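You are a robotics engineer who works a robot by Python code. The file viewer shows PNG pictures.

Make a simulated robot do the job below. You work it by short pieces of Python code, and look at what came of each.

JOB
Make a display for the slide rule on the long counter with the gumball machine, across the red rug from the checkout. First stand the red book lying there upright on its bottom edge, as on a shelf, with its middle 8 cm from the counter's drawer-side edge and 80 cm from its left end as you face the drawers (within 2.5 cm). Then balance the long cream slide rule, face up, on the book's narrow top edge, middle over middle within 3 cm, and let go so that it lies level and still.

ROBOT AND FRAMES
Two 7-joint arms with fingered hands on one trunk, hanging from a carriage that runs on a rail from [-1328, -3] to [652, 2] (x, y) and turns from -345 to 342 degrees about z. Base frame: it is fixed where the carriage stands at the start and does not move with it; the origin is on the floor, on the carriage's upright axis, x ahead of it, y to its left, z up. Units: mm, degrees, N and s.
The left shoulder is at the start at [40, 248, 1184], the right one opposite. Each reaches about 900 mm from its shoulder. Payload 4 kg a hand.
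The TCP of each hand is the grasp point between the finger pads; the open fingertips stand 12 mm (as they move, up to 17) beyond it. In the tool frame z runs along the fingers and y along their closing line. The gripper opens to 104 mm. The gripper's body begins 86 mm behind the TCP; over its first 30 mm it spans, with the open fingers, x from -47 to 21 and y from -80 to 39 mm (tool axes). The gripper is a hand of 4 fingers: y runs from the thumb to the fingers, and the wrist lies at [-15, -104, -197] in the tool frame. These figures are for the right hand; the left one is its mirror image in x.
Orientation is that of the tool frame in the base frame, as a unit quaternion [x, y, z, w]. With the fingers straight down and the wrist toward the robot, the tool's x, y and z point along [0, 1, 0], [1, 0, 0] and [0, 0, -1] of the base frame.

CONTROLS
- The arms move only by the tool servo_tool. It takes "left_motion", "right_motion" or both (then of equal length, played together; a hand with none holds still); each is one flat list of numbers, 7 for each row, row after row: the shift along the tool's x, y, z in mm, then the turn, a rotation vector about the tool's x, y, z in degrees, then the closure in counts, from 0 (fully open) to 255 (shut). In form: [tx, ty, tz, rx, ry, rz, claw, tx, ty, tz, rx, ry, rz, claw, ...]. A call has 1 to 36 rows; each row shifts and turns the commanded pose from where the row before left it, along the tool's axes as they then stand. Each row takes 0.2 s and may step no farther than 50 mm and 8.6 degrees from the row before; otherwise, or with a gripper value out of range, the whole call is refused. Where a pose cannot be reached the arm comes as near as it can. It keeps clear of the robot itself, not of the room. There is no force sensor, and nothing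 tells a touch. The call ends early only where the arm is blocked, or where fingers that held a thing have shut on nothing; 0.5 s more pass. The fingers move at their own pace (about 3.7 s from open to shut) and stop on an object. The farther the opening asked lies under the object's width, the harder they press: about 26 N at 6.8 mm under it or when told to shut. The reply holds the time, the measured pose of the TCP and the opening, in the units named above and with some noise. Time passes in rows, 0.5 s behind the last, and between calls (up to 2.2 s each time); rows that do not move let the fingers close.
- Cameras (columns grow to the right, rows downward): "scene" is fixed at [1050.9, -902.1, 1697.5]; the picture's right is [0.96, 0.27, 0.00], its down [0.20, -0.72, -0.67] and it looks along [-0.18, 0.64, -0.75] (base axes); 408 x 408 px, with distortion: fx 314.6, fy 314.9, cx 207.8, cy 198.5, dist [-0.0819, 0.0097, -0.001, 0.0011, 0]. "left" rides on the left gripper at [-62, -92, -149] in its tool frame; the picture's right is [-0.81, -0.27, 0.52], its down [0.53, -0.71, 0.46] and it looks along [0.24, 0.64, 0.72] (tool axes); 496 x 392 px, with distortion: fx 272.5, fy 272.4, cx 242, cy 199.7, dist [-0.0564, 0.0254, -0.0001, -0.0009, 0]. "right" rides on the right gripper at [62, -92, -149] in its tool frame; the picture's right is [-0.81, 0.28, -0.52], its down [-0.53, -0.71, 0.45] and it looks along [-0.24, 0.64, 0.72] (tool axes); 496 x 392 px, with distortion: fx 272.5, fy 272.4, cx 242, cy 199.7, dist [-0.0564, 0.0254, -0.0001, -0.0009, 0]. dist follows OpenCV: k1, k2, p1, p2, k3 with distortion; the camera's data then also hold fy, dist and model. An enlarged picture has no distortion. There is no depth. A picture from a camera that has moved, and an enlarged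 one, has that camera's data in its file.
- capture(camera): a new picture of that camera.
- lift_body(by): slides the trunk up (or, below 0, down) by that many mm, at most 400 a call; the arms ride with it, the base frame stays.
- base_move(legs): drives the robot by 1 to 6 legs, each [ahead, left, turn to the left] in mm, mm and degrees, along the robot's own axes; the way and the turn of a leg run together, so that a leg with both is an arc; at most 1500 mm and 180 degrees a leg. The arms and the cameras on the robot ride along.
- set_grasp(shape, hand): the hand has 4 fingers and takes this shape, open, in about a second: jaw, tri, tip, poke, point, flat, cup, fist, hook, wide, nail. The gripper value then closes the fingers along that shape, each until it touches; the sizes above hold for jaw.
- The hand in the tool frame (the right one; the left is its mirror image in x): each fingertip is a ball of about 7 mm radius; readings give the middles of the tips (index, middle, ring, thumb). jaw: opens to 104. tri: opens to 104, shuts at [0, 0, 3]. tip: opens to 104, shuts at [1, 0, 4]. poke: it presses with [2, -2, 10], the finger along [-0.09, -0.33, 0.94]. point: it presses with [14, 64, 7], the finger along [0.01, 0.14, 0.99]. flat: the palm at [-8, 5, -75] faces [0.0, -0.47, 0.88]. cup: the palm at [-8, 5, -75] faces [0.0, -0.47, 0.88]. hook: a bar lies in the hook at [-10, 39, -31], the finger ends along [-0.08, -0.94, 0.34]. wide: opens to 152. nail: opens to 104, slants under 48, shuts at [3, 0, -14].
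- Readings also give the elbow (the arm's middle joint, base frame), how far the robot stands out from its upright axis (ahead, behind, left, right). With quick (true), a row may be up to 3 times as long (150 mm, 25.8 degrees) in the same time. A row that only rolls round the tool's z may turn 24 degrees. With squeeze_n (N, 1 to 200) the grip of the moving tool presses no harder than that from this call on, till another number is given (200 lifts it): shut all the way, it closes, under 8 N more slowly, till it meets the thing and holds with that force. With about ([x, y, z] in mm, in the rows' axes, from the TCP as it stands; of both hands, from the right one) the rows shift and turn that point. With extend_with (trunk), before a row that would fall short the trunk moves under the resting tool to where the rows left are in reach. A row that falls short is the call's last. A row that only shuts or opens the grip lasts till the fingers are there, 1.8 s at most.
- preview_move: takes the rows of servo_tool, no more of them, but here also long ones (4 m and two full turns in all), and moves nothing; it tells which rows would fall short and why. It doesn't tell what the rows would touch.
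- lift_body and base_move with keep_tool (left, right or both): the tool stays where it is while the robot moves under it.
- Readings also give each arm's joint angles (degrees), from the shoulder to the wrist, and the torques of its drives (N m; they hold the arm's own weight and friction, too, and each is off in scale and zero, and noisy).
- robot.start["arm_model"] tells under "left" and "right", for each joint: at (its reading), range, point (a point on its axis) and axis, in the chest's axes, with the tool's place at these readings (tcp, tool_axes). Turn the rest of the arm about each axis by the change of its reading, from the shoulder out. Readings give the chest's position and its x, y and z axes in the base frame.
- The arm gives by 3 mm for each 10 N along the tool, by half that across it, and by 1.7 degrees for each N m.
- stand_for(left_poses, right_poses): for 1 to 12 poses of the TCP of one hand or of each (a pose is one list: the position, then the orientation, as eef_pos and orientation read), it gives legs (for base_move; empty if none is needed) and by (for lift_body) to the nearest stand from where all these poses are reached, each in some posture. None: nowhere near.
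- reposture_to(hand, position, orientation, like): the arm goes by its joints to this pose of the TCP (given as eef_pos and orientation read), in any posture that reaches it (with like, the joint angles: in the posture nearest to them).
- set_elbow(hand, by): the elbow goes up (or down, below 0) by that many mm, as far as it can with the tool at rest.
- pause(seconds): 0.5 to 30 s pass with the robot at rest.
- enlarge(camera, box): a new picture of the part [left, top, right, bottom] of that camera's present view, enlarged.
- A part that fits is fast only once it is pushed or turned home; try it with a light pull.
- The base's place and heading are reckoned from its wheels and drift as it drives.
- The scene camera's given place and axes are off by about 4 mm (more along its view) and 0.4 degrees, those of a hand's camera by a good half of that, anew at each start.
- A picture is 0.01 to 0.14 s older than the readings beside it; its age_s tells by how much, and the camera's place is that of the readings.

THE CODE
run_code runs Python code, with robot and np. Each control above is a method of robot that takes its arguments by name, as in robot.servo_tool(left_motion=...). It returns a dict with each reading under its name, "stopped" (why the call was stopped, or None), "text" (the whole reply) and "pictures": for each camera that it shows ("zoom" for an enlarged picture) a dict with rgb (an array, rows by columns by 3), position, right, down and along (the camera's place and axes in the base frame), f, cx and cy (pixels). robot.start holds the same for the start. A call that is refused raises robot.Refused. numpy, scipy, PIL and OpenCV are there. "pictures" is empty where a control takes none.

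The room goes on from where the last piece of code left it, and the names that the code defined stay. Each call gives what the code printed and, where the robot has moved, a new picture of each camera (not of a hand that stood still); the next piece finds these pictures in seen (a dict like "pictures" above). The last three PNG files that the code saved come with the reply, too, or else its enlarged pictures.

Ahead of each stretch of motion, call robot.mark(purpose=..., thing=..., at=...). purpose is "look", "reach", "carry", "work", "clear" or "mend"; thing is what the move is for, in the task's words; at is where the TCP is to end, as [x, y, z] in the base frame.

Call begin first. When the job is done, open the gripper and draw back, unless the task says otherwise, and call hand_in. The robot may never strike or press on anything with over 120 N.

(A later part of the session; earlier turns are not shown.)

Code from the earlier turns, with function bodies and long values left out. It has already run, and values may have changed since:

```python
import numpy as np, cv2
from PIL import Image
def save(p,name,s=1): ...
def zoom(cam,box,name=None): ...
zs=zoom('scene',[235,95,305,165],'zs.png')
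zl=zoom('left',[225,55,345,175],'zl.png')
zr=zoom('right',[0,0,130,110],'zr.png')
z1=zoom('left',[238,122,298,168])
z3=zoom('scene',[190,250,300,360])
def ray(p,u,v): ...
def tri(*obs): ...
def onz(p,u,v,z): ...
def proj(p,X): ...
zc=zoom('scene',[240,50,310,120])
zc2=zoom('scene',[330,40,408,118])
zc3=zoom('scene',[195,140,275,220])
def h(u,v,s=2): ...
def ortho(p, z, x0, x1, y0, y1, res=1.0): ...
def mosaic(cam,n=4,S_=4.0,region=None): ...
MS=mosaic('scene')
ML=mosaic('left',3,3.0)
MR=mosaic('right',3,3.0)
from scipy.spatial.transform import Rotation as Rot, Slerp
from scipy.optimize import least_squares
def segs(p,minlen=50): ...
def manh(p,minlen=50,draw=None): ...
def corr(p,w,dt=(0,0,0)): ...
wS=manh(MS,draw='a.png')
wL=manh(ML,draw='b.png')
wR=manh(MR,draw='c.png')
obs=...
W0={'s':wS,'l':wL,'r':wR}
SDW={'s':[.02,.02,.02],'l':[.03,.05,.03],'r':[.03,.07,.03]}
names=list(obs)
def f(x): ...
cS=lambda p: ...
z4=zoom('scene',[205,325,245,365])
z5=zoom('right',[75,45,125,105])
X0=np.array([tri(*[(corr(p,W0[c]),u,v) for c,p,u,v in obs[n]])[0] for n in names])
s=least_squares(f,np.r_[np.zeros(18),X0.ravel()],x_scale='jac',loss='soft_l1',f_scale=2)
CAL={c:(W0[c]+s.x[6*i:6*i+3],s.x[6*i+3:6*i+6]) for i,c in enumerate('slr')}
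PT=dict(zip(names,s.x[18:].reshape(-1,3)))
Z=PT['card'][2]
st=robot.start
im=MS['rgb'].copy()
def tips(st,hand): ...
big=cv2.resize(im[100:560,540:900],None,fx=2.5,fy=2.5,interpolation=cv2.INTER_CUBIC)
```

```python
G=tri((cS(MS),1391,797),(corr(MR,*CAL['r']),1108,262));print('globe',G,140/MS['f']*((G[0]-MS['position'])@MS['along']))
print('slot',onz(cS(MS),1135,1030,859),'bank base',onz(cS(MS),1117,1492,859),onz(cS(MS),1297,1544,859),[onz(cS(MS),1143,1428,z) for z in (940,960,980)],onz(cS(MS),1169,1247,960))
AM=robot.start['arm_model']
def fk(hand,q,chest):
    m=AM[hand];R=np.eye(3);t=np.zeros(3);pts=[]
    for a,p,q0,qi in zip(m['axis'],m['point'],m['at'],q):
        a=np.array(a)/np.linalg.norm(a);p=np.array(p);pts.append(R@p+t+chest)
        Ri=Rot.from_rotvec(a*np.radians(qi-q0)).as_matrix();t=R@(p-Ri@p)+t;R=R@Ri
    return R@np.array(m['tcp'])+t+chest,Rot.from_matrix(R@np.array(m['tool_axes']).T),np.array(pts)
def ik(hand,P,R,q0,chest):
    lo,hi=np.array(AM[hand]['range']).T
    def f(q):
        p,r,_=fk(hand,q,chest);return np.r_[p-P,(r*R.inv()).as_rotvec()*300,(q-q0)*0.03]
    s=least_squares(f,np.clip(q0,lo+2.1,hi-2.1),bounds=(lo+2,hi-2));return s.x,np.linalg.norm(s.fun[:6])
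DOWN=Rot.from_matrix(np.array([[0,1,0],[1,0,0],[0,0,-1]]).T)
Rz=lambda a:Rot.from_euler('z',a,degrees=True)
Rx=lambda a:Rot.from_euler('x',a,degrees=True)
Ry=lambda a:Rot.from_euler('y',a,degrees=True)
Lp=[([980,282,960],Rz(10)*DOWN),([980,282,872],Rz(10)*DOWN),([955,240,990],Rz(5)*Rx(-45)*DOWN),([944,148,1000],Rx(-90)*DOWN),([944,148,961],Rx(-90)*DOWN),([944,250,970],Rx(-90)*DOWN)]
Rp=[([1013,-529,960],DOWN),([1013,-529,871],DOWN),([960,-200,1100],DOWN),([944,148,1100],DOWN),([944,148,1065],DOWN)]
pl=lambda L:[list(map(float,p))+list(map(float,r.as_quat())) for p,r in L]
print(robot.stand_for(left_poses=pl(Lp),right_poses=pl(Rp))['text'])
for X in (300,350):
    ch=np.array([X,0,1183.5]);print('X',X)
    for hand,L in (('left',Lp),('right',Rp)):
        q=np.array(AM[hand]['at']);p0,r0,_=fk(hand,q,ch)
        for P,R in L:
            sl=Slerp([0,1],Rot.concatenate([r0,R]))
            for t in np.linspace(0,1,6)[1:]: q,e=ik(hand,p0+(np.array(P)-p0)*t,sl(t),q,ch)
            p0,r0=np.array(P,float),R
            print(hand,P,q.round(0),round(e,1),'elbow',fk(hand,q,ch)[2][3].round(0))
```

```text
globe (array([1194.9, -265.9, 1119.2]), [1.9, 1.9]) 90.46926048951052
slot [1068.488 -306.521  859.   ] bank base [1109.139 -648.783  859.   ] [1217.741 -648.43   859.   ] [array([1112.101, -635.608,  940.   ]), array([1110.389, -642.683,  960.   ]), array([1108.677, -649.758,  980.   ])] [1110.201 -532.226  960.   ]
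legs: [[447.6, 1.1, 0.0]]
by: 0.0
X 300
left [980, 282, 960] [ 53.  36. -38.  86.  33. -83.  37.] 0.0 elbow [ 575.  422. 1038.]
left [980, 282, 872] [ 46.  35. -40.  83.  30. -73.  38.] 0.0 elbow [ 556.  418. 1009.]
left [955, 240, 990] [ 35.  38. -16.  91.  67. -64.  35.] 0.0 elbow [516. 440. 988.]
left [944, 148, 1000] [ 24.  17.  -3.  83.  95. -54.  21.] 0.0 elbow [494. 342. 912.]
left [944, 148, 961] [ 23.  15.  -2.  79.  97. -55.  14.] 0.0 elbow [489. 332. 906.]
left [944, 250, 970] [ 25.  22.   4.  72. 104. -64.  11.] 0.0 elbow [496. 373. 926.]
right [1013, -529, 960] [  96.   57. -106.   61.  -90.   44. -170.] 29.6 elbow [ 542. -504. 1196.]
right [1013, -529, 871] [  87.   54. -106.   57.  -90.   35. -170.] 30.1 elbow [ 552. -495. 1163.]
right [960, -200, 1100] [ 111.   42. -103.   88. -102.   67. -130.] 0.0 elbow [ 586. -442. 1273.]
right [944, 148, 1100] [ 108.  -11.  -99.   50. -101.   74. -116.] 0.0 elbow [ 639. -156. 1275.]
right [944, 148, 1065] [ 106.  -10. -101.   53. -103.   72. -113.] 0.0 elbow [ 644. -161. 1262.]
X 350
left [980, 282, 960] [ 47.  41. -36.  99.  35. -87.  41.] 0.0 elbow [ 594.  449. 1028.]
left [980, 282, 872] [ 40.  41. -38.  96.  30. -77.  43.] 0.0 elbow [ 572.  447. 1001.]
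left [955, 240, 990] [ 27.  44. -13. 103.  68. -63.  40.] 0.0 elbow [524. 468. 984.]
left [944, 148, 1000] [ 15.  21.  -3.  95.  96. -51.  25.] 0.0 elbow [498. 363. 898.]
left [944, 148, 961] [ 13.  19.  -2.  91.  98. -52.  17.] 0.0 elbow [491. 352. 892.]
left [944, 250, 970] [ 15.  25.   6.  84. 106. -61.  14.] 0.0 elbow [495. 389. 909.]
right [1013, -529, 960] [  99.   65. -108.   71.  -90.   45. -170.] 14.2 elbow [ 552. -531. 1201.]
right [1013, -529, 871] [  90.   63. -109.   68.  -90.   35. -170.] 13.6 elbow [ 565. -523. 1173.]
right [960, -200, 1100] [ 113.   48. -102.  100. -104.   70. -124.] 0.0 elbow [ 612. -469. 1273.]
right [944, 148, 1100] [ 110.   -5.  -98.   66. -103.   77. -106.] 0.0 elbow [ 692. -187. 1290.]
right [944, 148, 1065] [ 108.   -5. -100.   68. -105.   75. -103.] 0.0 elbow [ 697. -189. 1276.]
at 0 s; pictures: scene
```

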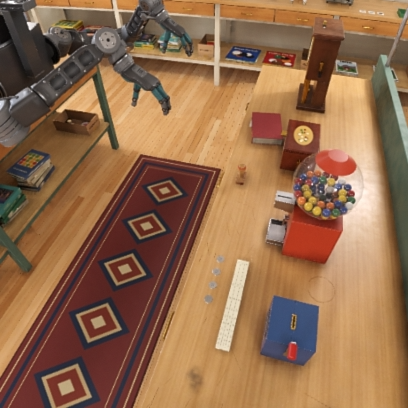

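```python
def ik_e(hand,P,R,q0,chest,ez):
    lo,hi=np.array(AM[hand]['range']).T
    def f(q):
        p,r,pts=fk(hand,q,chest);return np.r_[p-P,(r*R.inv()).as_rotvec()*300,(pts[3][2]-ez)*0.05]
    s=least_squares(f,np.clip(q0,lo+2.1,hi-2.1),bounds=(lo+2,hi-2));return s.x,np.linalg.norm(s.fun[:6])
for X in (360,400,450):
    ch=np.array([X,0,1183.5])
    for P in ([1013,-529,960],[1013,-529,871],[944,148,1065]):
        for ez in (950,1050,1150,1250):
            q,e=ik_e('right',np.array(P),DOWN,np.array(AM['right']['at']),ch,ez)
            print(X,P,q.round(0),round(e,1),fk('right',q,ch)[2][3].round(0))
```

```text
360 [1013, -529, 960] [  91.   68.  -96.   74.  -95.   48. -170.] 12.0 [ 552. -537. 1183.]
360 [1013, -529, 960] [  95.   67. -101.   73.  -93.   47. -170.] 11.8 [ 552. -536. 1191.]
360 [1013, -529, 960] [  99.   67. -107.   73.  -91.   46. -170.] 11.6 [ 553. -536. 1198.]
360 [1013, -529, 960] [ 103.   67. -112.   73.  -89.   44. -170.] 11.6 [ 554. -535. 1206.]
360 [1013, -529, 871] [  83.   65.  -98.   70.  -95.   38. -170.] 11.1 [ 563. -530. 1158.]
360 [1013, -529, 871] [  86.   65. -104.   70.  -93.   36. -170.] 10.9 [ 565. -529. 1165.]
360 [1013, -529, 871] [  90.   64. -109.   70.  -91.   35. -170.] 10.8 [ 567. -528. 1173.]
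360 [1013, -529, 871] [  93.   64. -114.   70.  -88.   33. -170.] 10.8 [ 569. -527. 1180.]
360 [944, 148, 1065] [  70.  -14.  -51.   71. -162.  102. -126.] 0.4 [ 697. -146. 1098.]
360 [944, 148, 1065] [  70.  -14.  -51.   71. -162.  102. -126.] 0.1 [ 697. -146. 1099.]
360 [944, 148, 1065] [  82.   -8.  -66.   71. -142.   96. -115.] 0.0 [ 716. -178. 1150.]
360 [944, 148, 1065] [ 102.   -4.  -93.   71. -113.   81. -103.] 0.0 [ 715. -197. 1250.]
400 [1013, -529, 960] [  75.   74.  -75.   82. -100.   53. -170.] 5.2 [ 554. -553. 1161.]
400 [1013, -529, 960] [  83.   75.  -86.   82.  -98.   51. -170.] 4.1 [ 555. -553. 1173.]
400 [1013, -529, 960] [  97.   74. -103.   82.  -93.   47. -170.] 3.1 [ 557. -553. 1191.]
400 [1013, -529, 960] [ 114.   72. -125.   82.  -87.   42. -170.] 3.0 [ 560. -549. 1218.]
400 [1013, -529, 871] [  65.   72.  -76.   78. -102.   43. -170.] 4.0 [ 561. -547. 1136.]
400 [1013, -529, 871] [  73.   72.  -86.   78.  -99.   40. -170.] 2.8 [ 564. -548. 1148.]
400 [1013, -529, 871] [  87.   72. -105.   78.  -94.   36. -170.] 1.4 [ 570. -547. 1170.]
400 [1013, -529, 871] [ 107.   68. -132.   78.  -84.   29. -170.] 1.8 [ 583. -540. 1206.]
400 [944, 148, 1065] [  68.  -13.  -53.   80. -162.  108. -122.] 0.3 [ 735. -153. 1083.]
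400 [944, 148, 1065] [  68.  -13.  -53.   80. -162.  108. -122.] 0.1 [ 735. -153. 1083.]
400 [944, 148, 1065] [  82.   -5.  -69.   80. -140.  101. -109.] 0.0 [ 759. -192. 1150.]
400 [944, 148, 1065] [ 102.   -1.  -91.   80. -115.   86.  -98.] 0.0 [ 757. -210. 1250.]
450 [1013, -529, 960] [  31.   77.  -26.   93. -107.   59. -170.] 2.6 [ 557. -562. 1126.]
450 [1013, -529, 960] [  35.   79.  -31.   93. -105.   58. -170.] 1.4 [ 557. -563. 1133.]
450 [1013, -529, 960] [  46.   81.  -45.   92. -102.   55. -170.] 0.0 [ 557. -566. 1150.]
450 [1013, -529, 960] [ 135.   79. -145.   92.  -90.   43. -168.] 0.1 [ 562. -564. 1220.]
450 [1013, -529, 871] [  25.   74.  -30.   89. -110.   49. -170.] 1.9 [ 557. -557. 1102.]
450 [1013, -529, 871] [  28.   75.  -34.   89. -109.   48. -170.] 0.8 [ 558. -558. 1108.]
450 [1013, -529, 871] [  60.   81.  -73.   89. -102.   41. -167.] 0.0 [ 566. -563. 1150.]
450 [1013, -529, 871] [ 121.   76. -145.   89.  -92.   29. -165.] 0.1 [ 587. -558. 1211.]
450 [944, 148, 1065] [  69.  -10.  -58.   90. -156.  113. -114.] 0.8 [ 789. -168. 1083.]
450 [944, 148, 1065] [  69.  -10.  -59.   90. -156.  113. -114.] 0.2 [ 790. -168. 1085.]
450 [944, 148, 1065] [  82.   -3.  -71.   90. -137.  105. -102.] 0.0 [ 811. -200. 1150.]
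450 [944, 148, 1065] [ 102.    0.  -89.   90. -115.   91.  -91.] 0.0 [ 808. -218. 1250.]
at 0 s; pictures: none, as the robot has not moved
```

```python
from scipy.interpolate import PchipInterpolator
CMD={hd:[np.array(robot.start[hd+'_eef_pos'],float),Rot.from_quat(robot.start[hd+'_orientation']),0] for hd in ('left','right')}
def rows_from(p,r,poses):
    out=[]
    for P,R,c in poses:
        out+=list(r.inv().apply(np.array(P,float)-p))+list(np.degrees((r.inv()*R).as_rotvec()))+[c];p,r=np.array(P,float),R
    return [float(x) for x in out]
def prev(hand,poses,off=(0,0,0)):
    rows=rows_from(CMD[hand][0],CMD[hand][1],[(np.array(P)-np.array(off),R,0) for P,R in poses])
    return robot.preview_move(**{hand+'_motion':rows})['text']
for X in (420,450,480,510):
    print(X,'R',prev('right',[([960,-480,1020],DOWN),([1013,-529,920],DOWN),([1013,-529,871],DOWN),([1013,-529,910],DOWN),([950,-300,1080],DOWN),([944,148,1100],DOWN),([944,148,1065],DOWN)],(X,0,0)))
    print(X,'L',prev('left',Lp,(X,0,0)))
```

```text
420 R every row is in reach
right fingertips at the last pose, as now bent (base frame): [[583.0, 154.0, 1062.0], [584.0, 137.0, 1061.0], [584.0, 120.0, 1065.0], [466.0, 148.0, 1063.0]]
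420 L every row is in reach
left fingertips at the last pose, as now bent (base frame): [[583.0, 247.0, 977.0], [584.0, 246.0, 960.0], [585.0, 250.0, 943.0], [466.0, 248.0, 971.0]]
450 R every row is in reach
right fingertips at the last pose, as now bent (base frame): [[553.0, 154.0, 1062.0], [554.0, 137.0, 1061.0], [554.0, 120.0, 1065.0], [436.0, 148.0, 1063.0]]
450 L every row is in reach
left fingertips at the last pose, as now bent (base frame): [[553.0, 247.0, 977.0], [554.0, 246.0, 960.0], [555.0, 250.0, 943.0], [436.0, 248.0, 971.0]]
480 R every row is in reach
right fingertips at the last pose, as now bent (base frame): [[523.0, 154.0, 1062.0], [524.0, 137.0, 1061.0], [524.0, 120.0, 1065.0], [406.0, 148.0, 1063.0]]
480 L every row is in reach
left fingertips at the last pose, as now bent (base frame): [[523.0, 247.0, 977.0], [524.0, 246.0, 960.0], [525.0, 250.0, 943.0], [406.0, 248.0, 971.0]]
510 R every row is in reach
right fingertips at the last pose, as now bent (base frame): [[493.0, 154.0, 1062.0], [494.0, 137.0, 1061.0], [494.0, 120.0, 1065.0], [376.0, 148.0, 1063.0]]
510 L every row is in reach
left fingertips at the last pose, as now bent (base frame): [[493.0, 247.0, 977.0], [494.0, 246.0, 960.0], [495.0, 250.0, 943.0], [376.0, 248.0, 971.0]]
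at 0 s; pictures: scene
```

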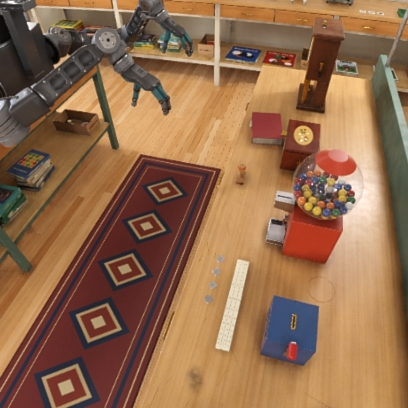

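```python
from scipy.ndimage import gaussian_filter1d
def path(hand,wps,v=42,w=7.5,n=None,blend=0.06):
    # wps: (pos, rot, claw); rounded corners, eased start and end
    P=[CMD[hand][0]]+[np.array(x[0],float) for x in wps];R=[CMD[hand][1]]+[x[1] for x in wps];C=[CMD[hand][2]]+[x[2] for x in wps]
    d=[max(np.linalg.norm(P[i+1]-P[i])/v,np.degrees((R[i].inv()*R[i+1]).magnitude())/w,1e-3) for i in range(len(wps))]
    s=np.r_[0,np.cumsum(d)];T=s[-1];s=s/T
    Q=np.array([r.as_quat() for r in R])
    for i in range(1,len(Q)):
        if Q[i]@Q[i-1]<0: Q[i]*=-1
    u=np.linspace(0,1,801);Qd=Slerp(s,Rot.from_quat(Q))(u).as_quat()
    for i in range(1,len(Qd)):
        if Qd[i]@Qd[i-1]<0: Qd[i]*=-1
    A=np.c_[np.array([np.interp(u,s,np.array(P)[:,k]) for k in range(3)]).T,Qd,np.interp(u,s,C)]
    if len(wps)>1 and blend:
        E=np.vstack([2*A[0]-A[:0:-1],A,2*A[-1]-A[-2::-1]]);A=gaussian_filter1d(E,blend*800,axis=0)[800:1601]
    if n is None: n=int(np.ceil(T))+2
    k=np.arange(n)+.5;sp=np.minimum(1,np.minimum(k,n-k)/2.0);t=np.cumsum(sp)/sp.sum()
    B=np.array([np.interp(t,u,A[:,j]) for j in range(8)]).T
    return [(b[:3],Rot.from_quat(b[3:7]),int(np.clip(round(b[7]),0,255))) for b in B]
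LAST=robot.start
def show(r,hands=('left','right')):
    global LAST;LAST=r
    print('t',r['time'],'stopped',r['stopped'],'base',r['robot x, y, heading'],'chest',r['chest position'])
    for hd in hands:
        e=np.degrees((Rot.from_quat(r[hd+'_orientation'])*CMD[hd][1].inv()).as_rotvec())
        print(hd,r[hd+'_eef_pos'],'cmd',CMD[hd][0].round(1),'roterr',e.round(2),'gap',r[hd+'_finger_gap'],'\n  tips',r[hd+'_fingertips'],'\n  q',r[hd+'_joint angles'],'tau',r[hd+'_joint torques'],'elbow',r[hd+'_elbow'])
def go(left=None,right=None,**kw):
    a={}
    for hd,ps in (('left',left),('right',right)):
        if ps: a[hd+'_motion']=rows_from(CMD[hd][0],CMD[hd][1],ps)
    r=robot.servo_tool(**a,**kw)
    for hd,ps in (('left',left),('right',right)):
        if ps: CMD[hd]=[np.array(ps[-1][0],float),ps[-1][1],ps[-1][2]]
    show(r,[hd for hd,ps in (('left',left),('right',right)) if ps])
    if r['stopped']: print(r['text'])
    return r
robot.mark(purpose='reach',thing='red book',at=[975,282,1010])
r=go(left=path('left',[([525,282,1010],Rz(10)*DOWN,0)],n=13),right=path('right',[([530,-505,1010],DOWN,0)],n=13))
if not r['stopped']:
    r=robot.base_move(legs=[[450,0,0]]);print(r['text'])
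```

```text
t 3.1 stopped None base [-1.5, -2.7, -0.2] chest [0.7, -0.2, 1183.5]
left [525.3, 282.0, 1011.6] cmd [ 525.  282. 1010.] roterr [ 0.01 -0.16 -0.02] gap 103.6 
  tips [[-6.4, 57.9, 3.3], [11.1, 59.2, 4.4], [27.7, 59.3, -0.4], [0.1, -59.5, 2.2]] 
  q [40.7, 52.4, -28.2, 122.1, 42.4, -97.4, 49.4] tau [12.3, 5.84, 7.66, 2.52, -0.46, 0.72, 0.03] elbow [197.8, 494.3, 1042.8]
right [530.3, -503.0, 1010.1] cmd [ 530. -505. 1010.] roterr [0. 0. 0.] gap 103.9 
  tips [[5.8, 58.3, 3.3], [-11.2, 58.7, 4.3], [-27.2, 58.7, -0.4], [-0.6, -58.8, 2.0]] 
  q [76.7, 88.8, -73.0, 102.4, -99.1, 57.8, -164.0] tau [10.05, 2.72, 9.63, -0.53, -0.31, -0.5, 0.21] elbow [75.7, -571.6, 1183.3]
time: 6.2
left_eef_pos: [976.3, 280.3, 1011.9]
left_orientation: [0.644, 0.765, 0.0, 0.001]
left_finger_gap: 103.6
left_shape: jaw
left_fingertips: [[-6.4, 57.9, 3.3], [11.1, 59.2, 4.4], [27.7, 59.3, -0.4], [0.1, -59.5, 2.2]]
left_joint angles: [40.6, 52.4, -28.2, 122.2, 42.4, -97.4, 49.4]
left_joint torques: [12.71, 5.7, 7.33, 2.13, -0.44, 0.55, 0.0]
left_elbow: [649.0, 496.0, 1043.2]
right_eef_pos: [979.5, -505.3, 1010.2]
right_orientation: [0.708, 0.706, 0.001, 0.001]
right_finger_gap: 103.9
right_shape: jaw
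right_fingertips: [[5.8, 58.3, 3.3], [-11.2, 58.7, 4.3], [-27.2, 58.7, -0.4], [-0.6, -58.8, 2.0]]
right_joint angles: [76.8, 88.8, -73.0, 102.5, -99.2, 57.8, -163.8]
right_joint torques: [9.35, 3.44, 9.21, -0.94, -0.14, -0.53, 0.11]
right_elbow: [526.0, -571.9, 1186.7]
trunk travel left (down, up): [-386.0, 377.0]
robot x, y, heading: [446.3, 1.9, -0.1]
stands out: [606.0, 94.0, 579.0, 632.0]
chest position: [450.3, -0.0, 1183.5]
chest axes: [[1.0, -0.0032, 0.0], [0.0032, 1.0, -0.0002], [0.0, 0.0002, 1.0]]
at 6 s; pictures: scene, right, left
```

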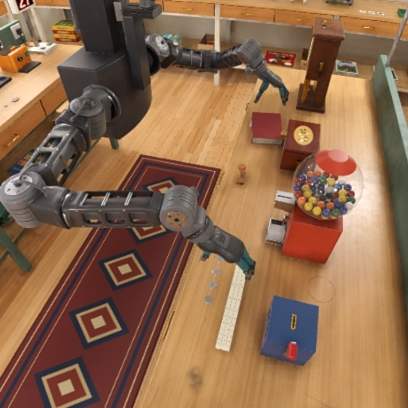

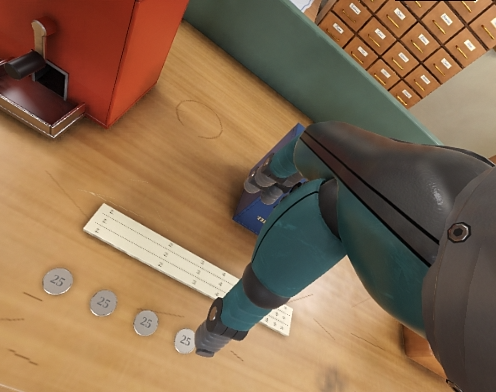

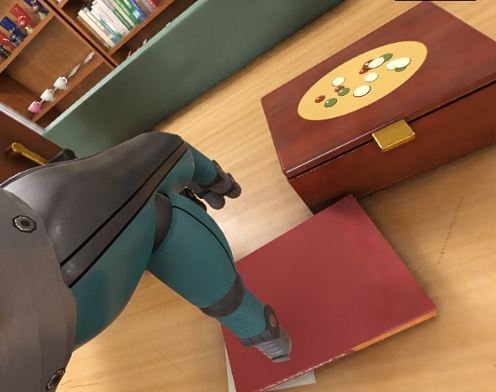

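```python
for hd in CMD:
    CMD[hd][0]=Rz(0.18).apply(CMD[hd][0]-[0.7,-0.2,0])+[450.3,0,0];CMD[hd][1]=Rz(0.18)*CMD[hd][1]
robot.mark(purpose='reach',thing='red book',at=[981,282,870])
r=robot.set_grasp(shape='wide',hand='left');show(r)
L1=zoom('left',[200,160,470,392]);save(L1,'a.png',2)
R1=zoom('right',[30,170,320,392]);save(R1,'b.png',2)
S1=zoom('scene',[240,65,305,130]);save(S1,'c.png',2)
```

```text
t 7.1 stopped None base [446.6, 1.9, -0.1] chest [450.6, 0.2, 1183.5]
left [976.7, 280.7, 1011.9] cmd [ 973.7  283.8 1010. ] roterr [-0.07 -0.09 -0.36] gap 150.2 
  tips [[-6.5, 81.9, -13.9], [10.7, 80.0, -10.9], [28.2, 78.5, -13.8], [0.8, -83.2, -13.6]] 
  q [40.6, 52.4, -28.2, 122.1, 42.4, -97.4, 49.4] tau [13.28, 6.22, 7.08, 1.87, -0.45, 0.61, -0.01] elbow [649.0, 496.0, 1043.2]
right [979.8, -505.1, 1010.0] cmd [ 981.2 -503.1 1010. ] roterr [ 0.   -0.16 -0.34] gap 103.9 
  tips [[5.8, 58.3, 3.3], [-11.2, 58.7, 4.3], [-27.2, 58.7, -0.4], [-0.6, -58.8, 2.0]] 
  q [76.8, 88.8, -73.0, 102.5, -99.2, 57.9, -163.9] tau [10.12, 2.84, 9.28, -0.83, -0.18, -0.58, 0.17] elbow [526.0, -571.9, 1186.7]
at 7 s; pictures: scene, left, a.png, b.png, c.png
```

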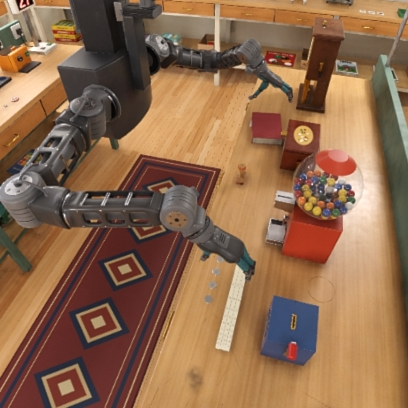

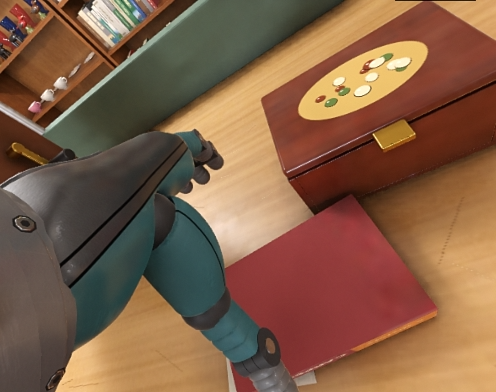

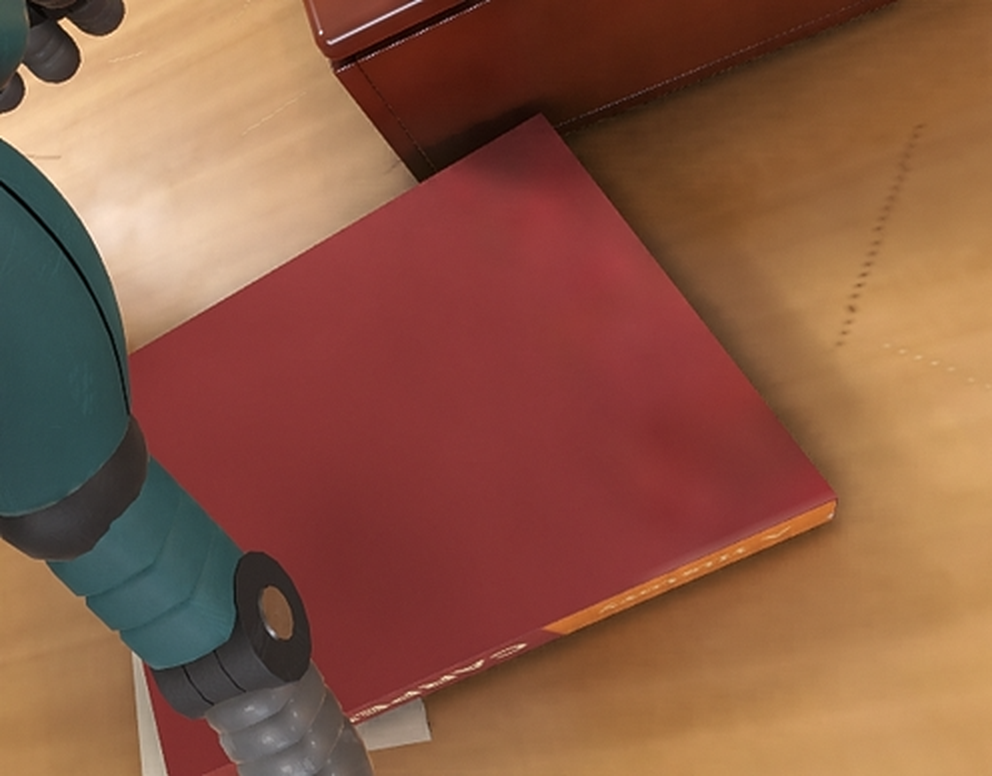

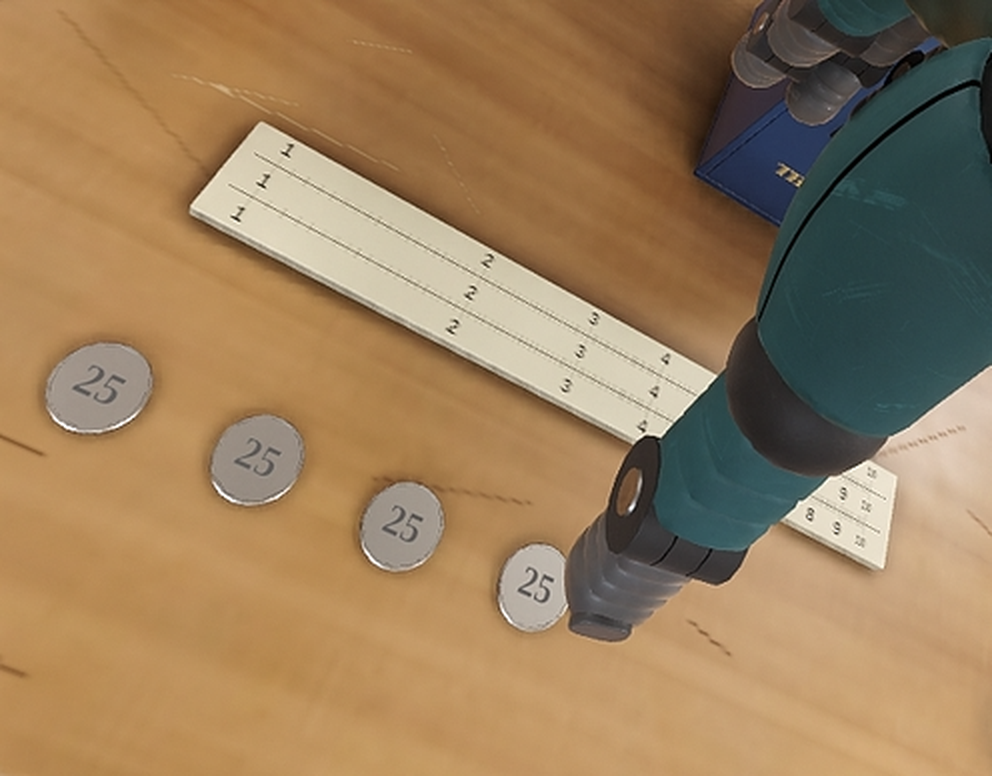

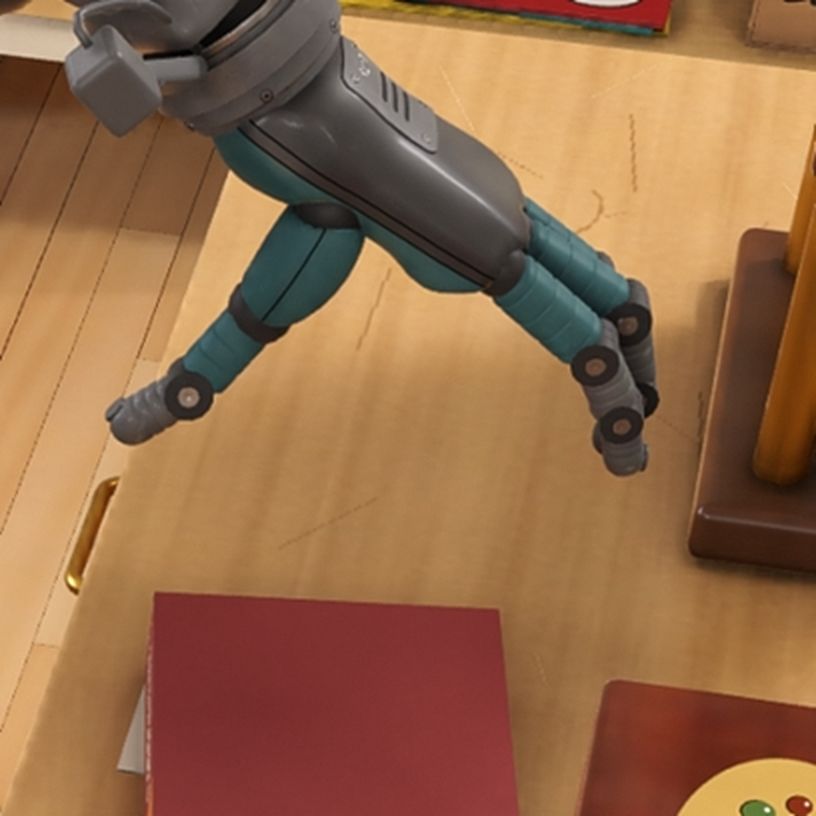

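```python
def toolplane(p,u,v,st,hand,x):
    o,d=ray(p,u,v);R=Rot.from_quat(st[hand+'_orientation']);o=R.inv().apply(o-np.array(st[hand+'_eef_pos']));d=R.inv().apply(d)
    return (o+d*(x-o[0])/d[0]).round(1)
print('wide')
for n,(u,v,x) in dict(ttip=(130,423,0.8),tIP=(189,397,-8),tMCP=(258,315,0),tCMC=(328,212,0),itip=(626,455,-6.5),iDIP=(621,427,-15),iPIP=(594,367,-17),iMCP=(507,275,-12),palm=(440,290,-10)).items():
    print(n,toolplane(cS(S1),*h(u,v),LAST,'left',x))
print('jaw')
for n,(u,v,x) in dict(ttip=(455,395,0),tIP=(459,354,-8),tMCP=(480,280,0),tCMC=(490,165,0),itip=(709,433,-6.5),iDIP=(691,401,-15),iPIP=(668,342,-17),iMCP=(635,225,-12)).items():
    uu,vv=h(u,v,2.5);print(n,toolplane(cS(MS),uu+540,vv+100,robot.start,'left',x))
R0={hd:Rot.from_quat(robot.start[hd+'_orientation']) for hd in ('left','right')}
def cH(p,hand):
    p0=ML if hand=='left' else MR
    A=lambda q:np.array([q['right'],q['down'],q['along']]).T
    M=A(p)@A(p0).T;w,t=CAL[hand[0]]
    return corr(p,M@w,M@t)
for q in (L1,cH(L1,'left')):
    print('book',onz(q,*h(836,498),893.3),onz(q,*h(541,114),893.3),onz(q,*h(430,740),859.5))
    print(tri((q,*h(836,498)),(cS(zs),99,249)),tri((q,*h(541,114)),(cS(zs),277,260)))
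for q in (R1,cH(R1,'right')):
    print('rule',[tri((q,*h(*a)),(cS(z3),*h(*b))) for a,b in zip([(190,205),(261,121),(897,474),(884,566)],[(350,66),(432,84),(290,739),(190,712)])])
```

```text
wide
ttip [  0.8 -80.8  -9.9]
tIP [ -8.  -62.6 -25.4]
tMCP [ -0.  -42.8 -51.4]
tCMC [  0.  -24.8 -87.8]
itip [ -6.5  83.7 -11.1]
iDIP [-15.   78.6 -26. ]
iPIP [-17.   65.7 -47.9]
iMCP [-12.   33.5 -75.4]
palm [-10.   13.4 -68.3]
jaw
ttip [  0.  -55.5   2.7]
tIP [ -8.  -48.1 -18.3]
tMCP [  0.  -38.5 -46.2]
tCMC [  0.  -29.1 -91.7]
itip [-6.5 61.7  3.2]
iDIP [-15.   57.4 -13. ]
iPIP [-17.   49.5 -36.7]
iMCP [-12.   36.5 -79.1]
book [932.236 181.896 893.3  ] [1058.462  203.832  893.3  ] [900.571 303.524 859.5  ]
(array([932.9, 181.8, 891.2]), [0.4, 0.4]) (array([1060.5,  203.9,  890.5]), [0.3, 0.3])
book [932.932 182.183 893.3  ] [1059.823  204.263  893.3  ] [900.983 304.38  859.5  ]
(array([933.2, 182. , 891.1]), [0.0, 0.0]) (array([1061. ,  204.1,  890.8]), [0.3, 0.3])
rule [(array([ 996.5, -396.9,  869.8]), [1.1, 1.1]), (array([1031.3, -396.8,  870.1]), [0.6, 0.6]), (array([1032.7, -663.4,  869.7]), [1.5, 1.5]), (array([ 997.6, -664.2,  869.6]), [1.9, 1.9])]
rule [(array([ 996. , -398.2,  870.8]), [0.3, 0.3]), (array([1030.7, -398.1,  870.8]), [0.4, 0.4]), (array([1031.8, -663.7,  869.2]), [0.6, 0.6]), (array([ 996.8, -664.4,  869. ]), [1.1, 1.1])]
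at 7 s; pictures: none, as the robot has not moved
```

```python
for hd in CMD:
    CMD[hd][0]=np.array(LAST[hd+'_eef_pos'],float);CMD[hd][1]=Rot.from_quat(LAST[hd+'_orientation'])
RB=Rz(9.85)*DOWN
r=go(left=path('left',[([982,278.7,905],RB,17)],v=35))
L2=zoom('left',[130,90,496,392]);save(L2,'a.png',2)
S2=zoom('scene',[235,85,300,150]);save(S2,'c.png',2)
```

```text
t 8.8 stopped None base [446.5, 1.9, -0.1] chest [450.5, 0.2, 1183.5]
left [979.8, 277.9, 905.2] cmd [982.  278.7 905. ] roterr [-0.07 -0.09 -0.03] gap 142.7 
  tips [[-5.6, 78.2, -10.1], [11.1, 79.5, -9.6], [27.6, 79.1, -13.0], [-0.1, -77.3, -9.8]] 
  q [28.6, 52.9, -32.2, 119.8, 32.6, -84.2, 51.9] tau [12.3, 6.87, 7.83, 3.53, -0.4, 0.55, 0.04] elbow [616.5, 495.6, 1015.3]
at 9 s; pictures: scene, left, a.png, c.png
```

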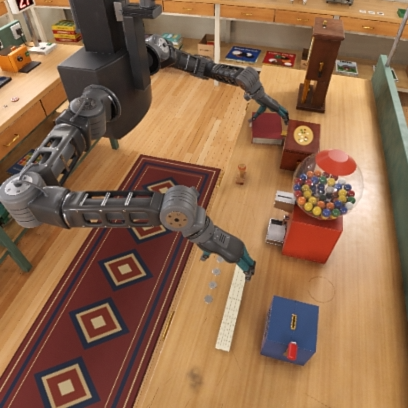

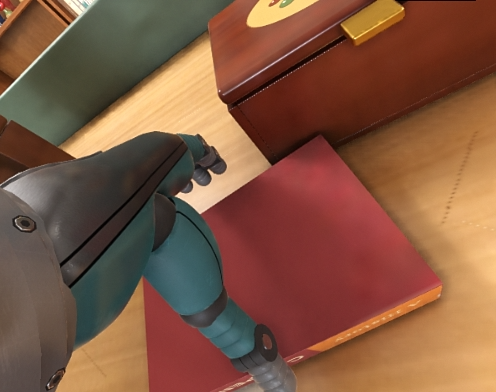

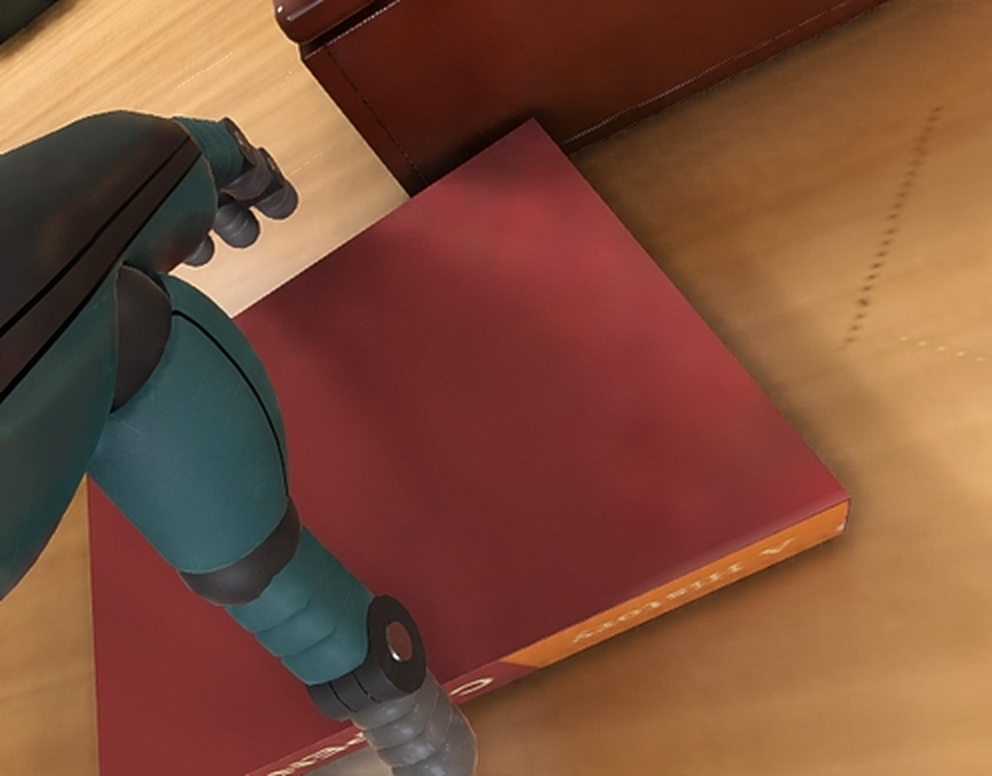

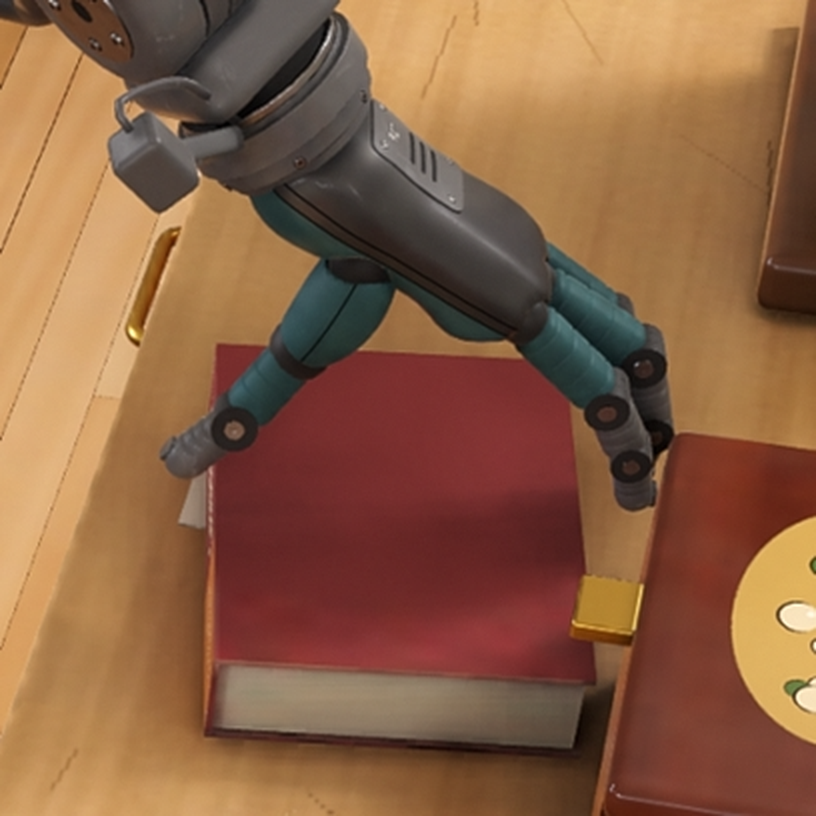

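```python
qa,qb=cH(L1,'left'),cH(L2,'left')
A=tri((qa,*h(836,498)),(qb,*h(850,497)),(cS(zs),99,249));B=tri((qa,*h(541,114)),(qb,*h(533,118)),(cS(zs),277,260));print(A,B,np.linalg.norm(A[0]-B[0]))
print(tri((qa,*h(836,498)),(qb,*h(850,497))),tri((qa,*h(541,114)),(qb,*h(533,118))))
print('scratch',tri((qa,*h(920,126)),(qb,*h(937,110))),tri((qa,*h(840,343)),(qb,*h(850,340))))
R=Rot.from_quat(LAST['left_orientation']);P=np.array(LAST['left_eef_pos'])
print(R.inv().apply(A[0]-P),R.inv().apply(B[0]-P))
for uv in [(232,318),(247,775),(87,478),(99,775)]: print(R.inv().apply(onz(qb,*h(*uv),892)-P))
for n,(u,v,x) in dict(ttip=(184,457,0),tIP=(234,430,-8),itip=(633,491,-5.6),iDIP=(630,466,-15),iPIP=(607,413,-17)).items():
    print(n,toolplane(cS(S2),*h(u,v),LAST,'left',x))
print('IP',R.inv().apply(tri((qb,*h(398,642)),(cS(S2),*h(234,430)))[0]-P),tri((qb,*h(398,642)),(cS(S2),*h(234,430)))[1])
print(proj(qb,tips(LAST,'left'))*2)
```

```text
(array([932.9, 181.8, 891.1]), [0.4, 0.8, 0.4]) (array([1061.1,  204.1,  890.9]), [0.2, 0.2, 0.4]) 130.1252089335498
(array([934. , 180.9, 883.1]), [0.5, 0.5]) (array([1061.2,  204.2,  891. ]), [0.0, 0.0])
scratch (array([1028.2,  108.7,  854.9]), [0.3, 0.3]) (array([976.2, 157.5, 850.6]), [0.3, 0.3])
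[-86.675 -62.616  14.152] [-86.559  67.509  14.519]
[35.803 67.259 13.232]
[ 60.844 -63.98   13.025]
[109.111  41.064  13.086]
[109.269 -49.382  12.969]
ttip [  0.  -75.6  -8.6]
tIP [ -8.  -59.8 -25.9]
itip [-5.6 80.9 -8.2]
iDIP [-15.   76.4 -24.5]
iPIP [-17.   64.6 -46.3]
IP [ -3.856 -60.001 -22.971] [0.5, 0.5]
[[278.429 197.772]
 [239.278 223.996]
 [195.495 246.492]
 [442.49  750.894]]
at 9 s; pictures: none, as the robot has not moved
```

```python
PG=np.array([983.8,279,879.5])
r=go(left=path('left',[(PG,RB,17)],n=3)+[(PG,RB,62),(PG,RB,62)])
L3=zoom('left',[130,90,496,392]);save(L3,'a.png',2)
S3=zoom('scene',[235,85,300,150]);save(S3,'c.png',2)
```

```text
t 11.1 stopped None base [446.6, 1.9, -0.1] chest [450.4, 0.2, 1183.5]
left [983.4, 278.8, 879.1] cmd [983.8 279.  879.5] roterr [-0.03  0.32 -0.03] gap 134.4 
  tips [[-6.0, 72.6, -7.4], [10.9, 74.4, -7.1], [28.2, 71.2, -6.5], [0.2, -73.1, -7.2]] 
  q [26.9, 52.1, -33.4, 117.7, 30.8, -81.6, 51.8] tau [11.72, 6.34, 7.1, 2.03, -0.73, 0.77, -0.01] elbow [614.0, 495.4, 1007.0]
at 11 s; pictures: scene, left, a.png, c.png
```

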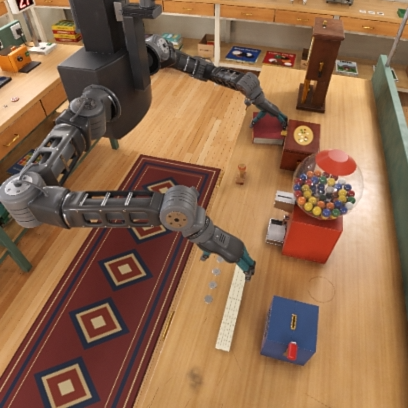

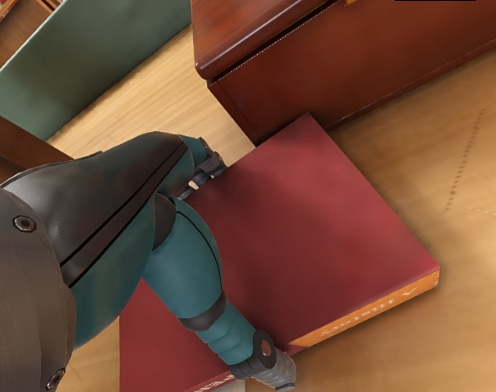

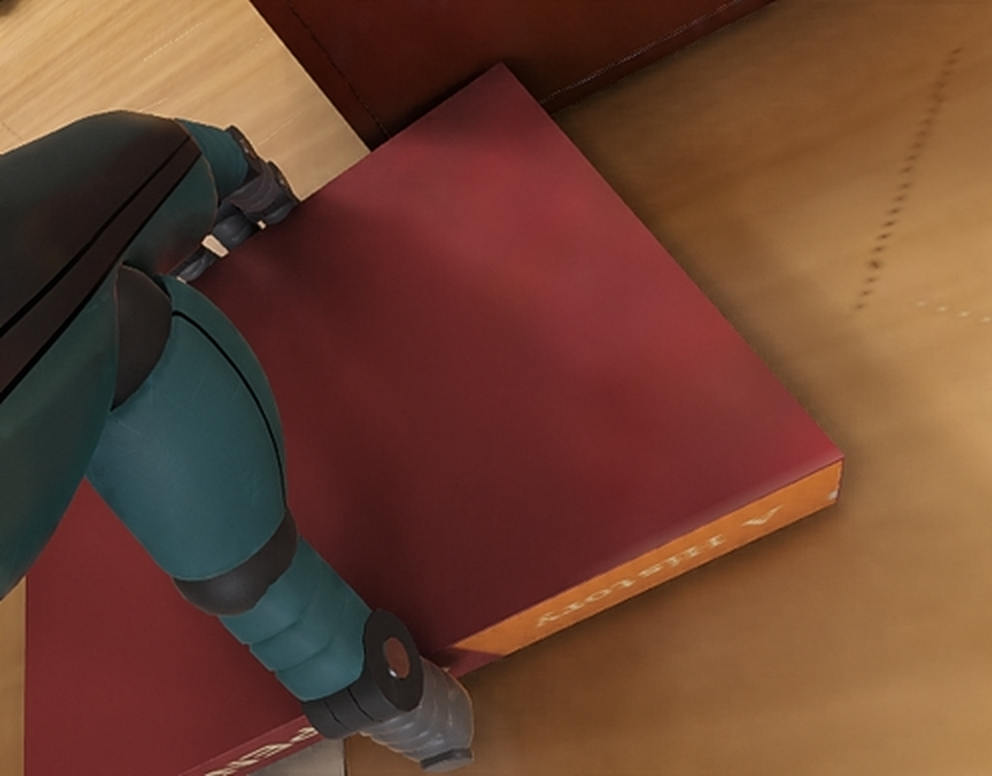

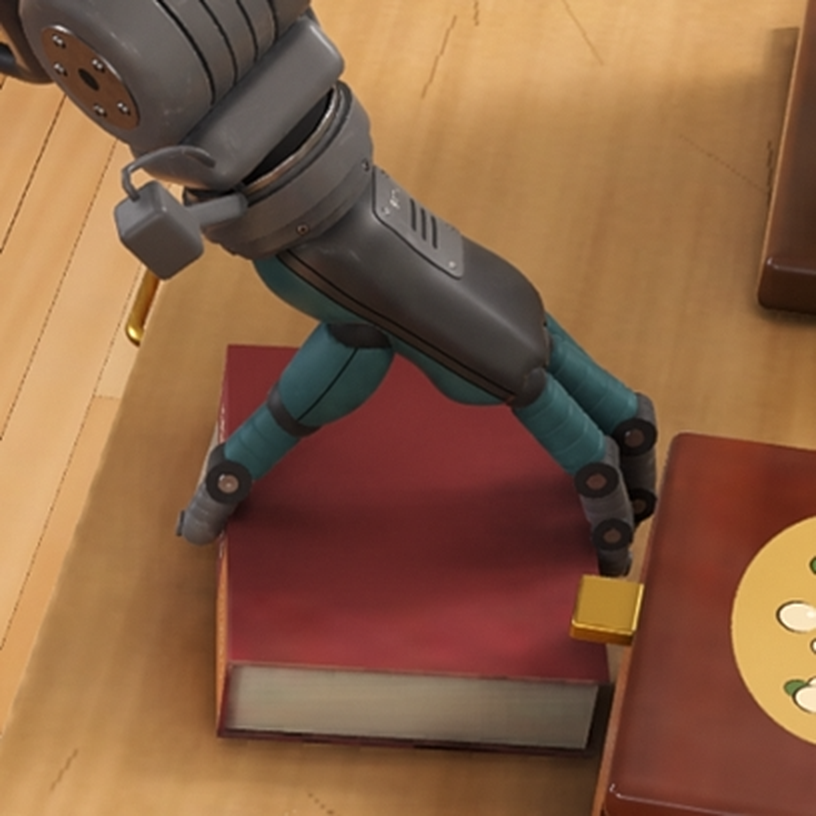

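```python
robot.mark(purpose='carry',thing='red book',at=[944,150,965])
r=go(left=path('left',[([981,279,888],RB,62),([966,276,905],RB,62)],n=4))
L4=zoom('left',[130,90,496,392]);save(L4,'a.png',2)
S4=zoom('scene',[235,85,300,150]);save(S4,'c.png',2)
```

```text
t 12.5 stopped stopped in row 4 (left hand): the held thing left the tool; the commanded pose is now the measured one base [446.6, 1.9, -0.1] chest [450.6, 0.2, 1183.5]
left [966.9, 276.4, 904.8] cmd [966. 276. 905.] roterr [-0.07 -0.09 -0.03] gap 116.3 
  tips [[-5.6, 61.5, -0.3], [11.1, 64.2, 1.2], [27.1, 65.6, -2.9], [0.0, -59.9, -0.1]] 
  q [26.5, 54.2, -31.4, 122.7, 32.4, -84.8, 53.4] tau [11.59, 6.25, 7.78, 2.85, -0.47, 0.66, -0.01] elbow [606.2, 504.7, 1016.2]
time: 12.5
left_eef_pos: [966.9, 276.4, 904.8]
left_orientation: [0.644, 0.765, 0.0, 0.001]
left_finger_gap: 116.3
left_shape: wide
left_fingertips: [[-5.6, 61.5, -0.3], [11.1, 64.2, 1.2], [27.1, 65.6, -2.9], [0.0, -59.9, -0.1]]
left_joint angles: [26.5, 54.2, -31.4, 122.7, 32.4, -84.8, 53.4]
left_joint torques: [11.59, 6.25, 7.78, 2.85, -0.47, 0.66, -0.01]
left_elbow: [606.2, 504.7, 1016.2]
right_eef_pos: [979.9, -505.1, 1010.0]
right_orientation: [0.708, 0.706, 0.001, 0.001]
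right_finger_gap: 103.9
right_shape: jaw
right_fingertips: [[5.8, 58.3, 3.3], [-11.2, 58.7, 4.3], [-27.2, 58.7, -0.4], [-0.6, -58.8, 2.0]]
right_joint angles: [76.8, 88.8, -73.0, 102.5, -99.2, 57.9, -163.9]
right_joint torques: [9.47, 2.84, 9.6, -1.03, -0.2, -0.52, 0.18]
right_elbow: [526.0, -571.9, 1186.7]
left joints allow a turn about the tool's z of: [220.0, -40.0]
trunk travel left (down, up): [-386.0, 377.0]
robot x, y, heading: [446.6, 1.9, -0.1]
stands out: [606.0, 94.0, 585.0, 632.0]
chest position: [450.6, 0.2, 1183.5]
chest axes: [[1.0, -0.0031, 0.0], [0.0031, 1.0, 0.0], [0.0, 0.0, 1.0]]
stopped in row 4 (left hand): the held thing left the tool; the commanded pose is now the measured one
at 12 s; pictures: scene, left, a.png, c.png
```

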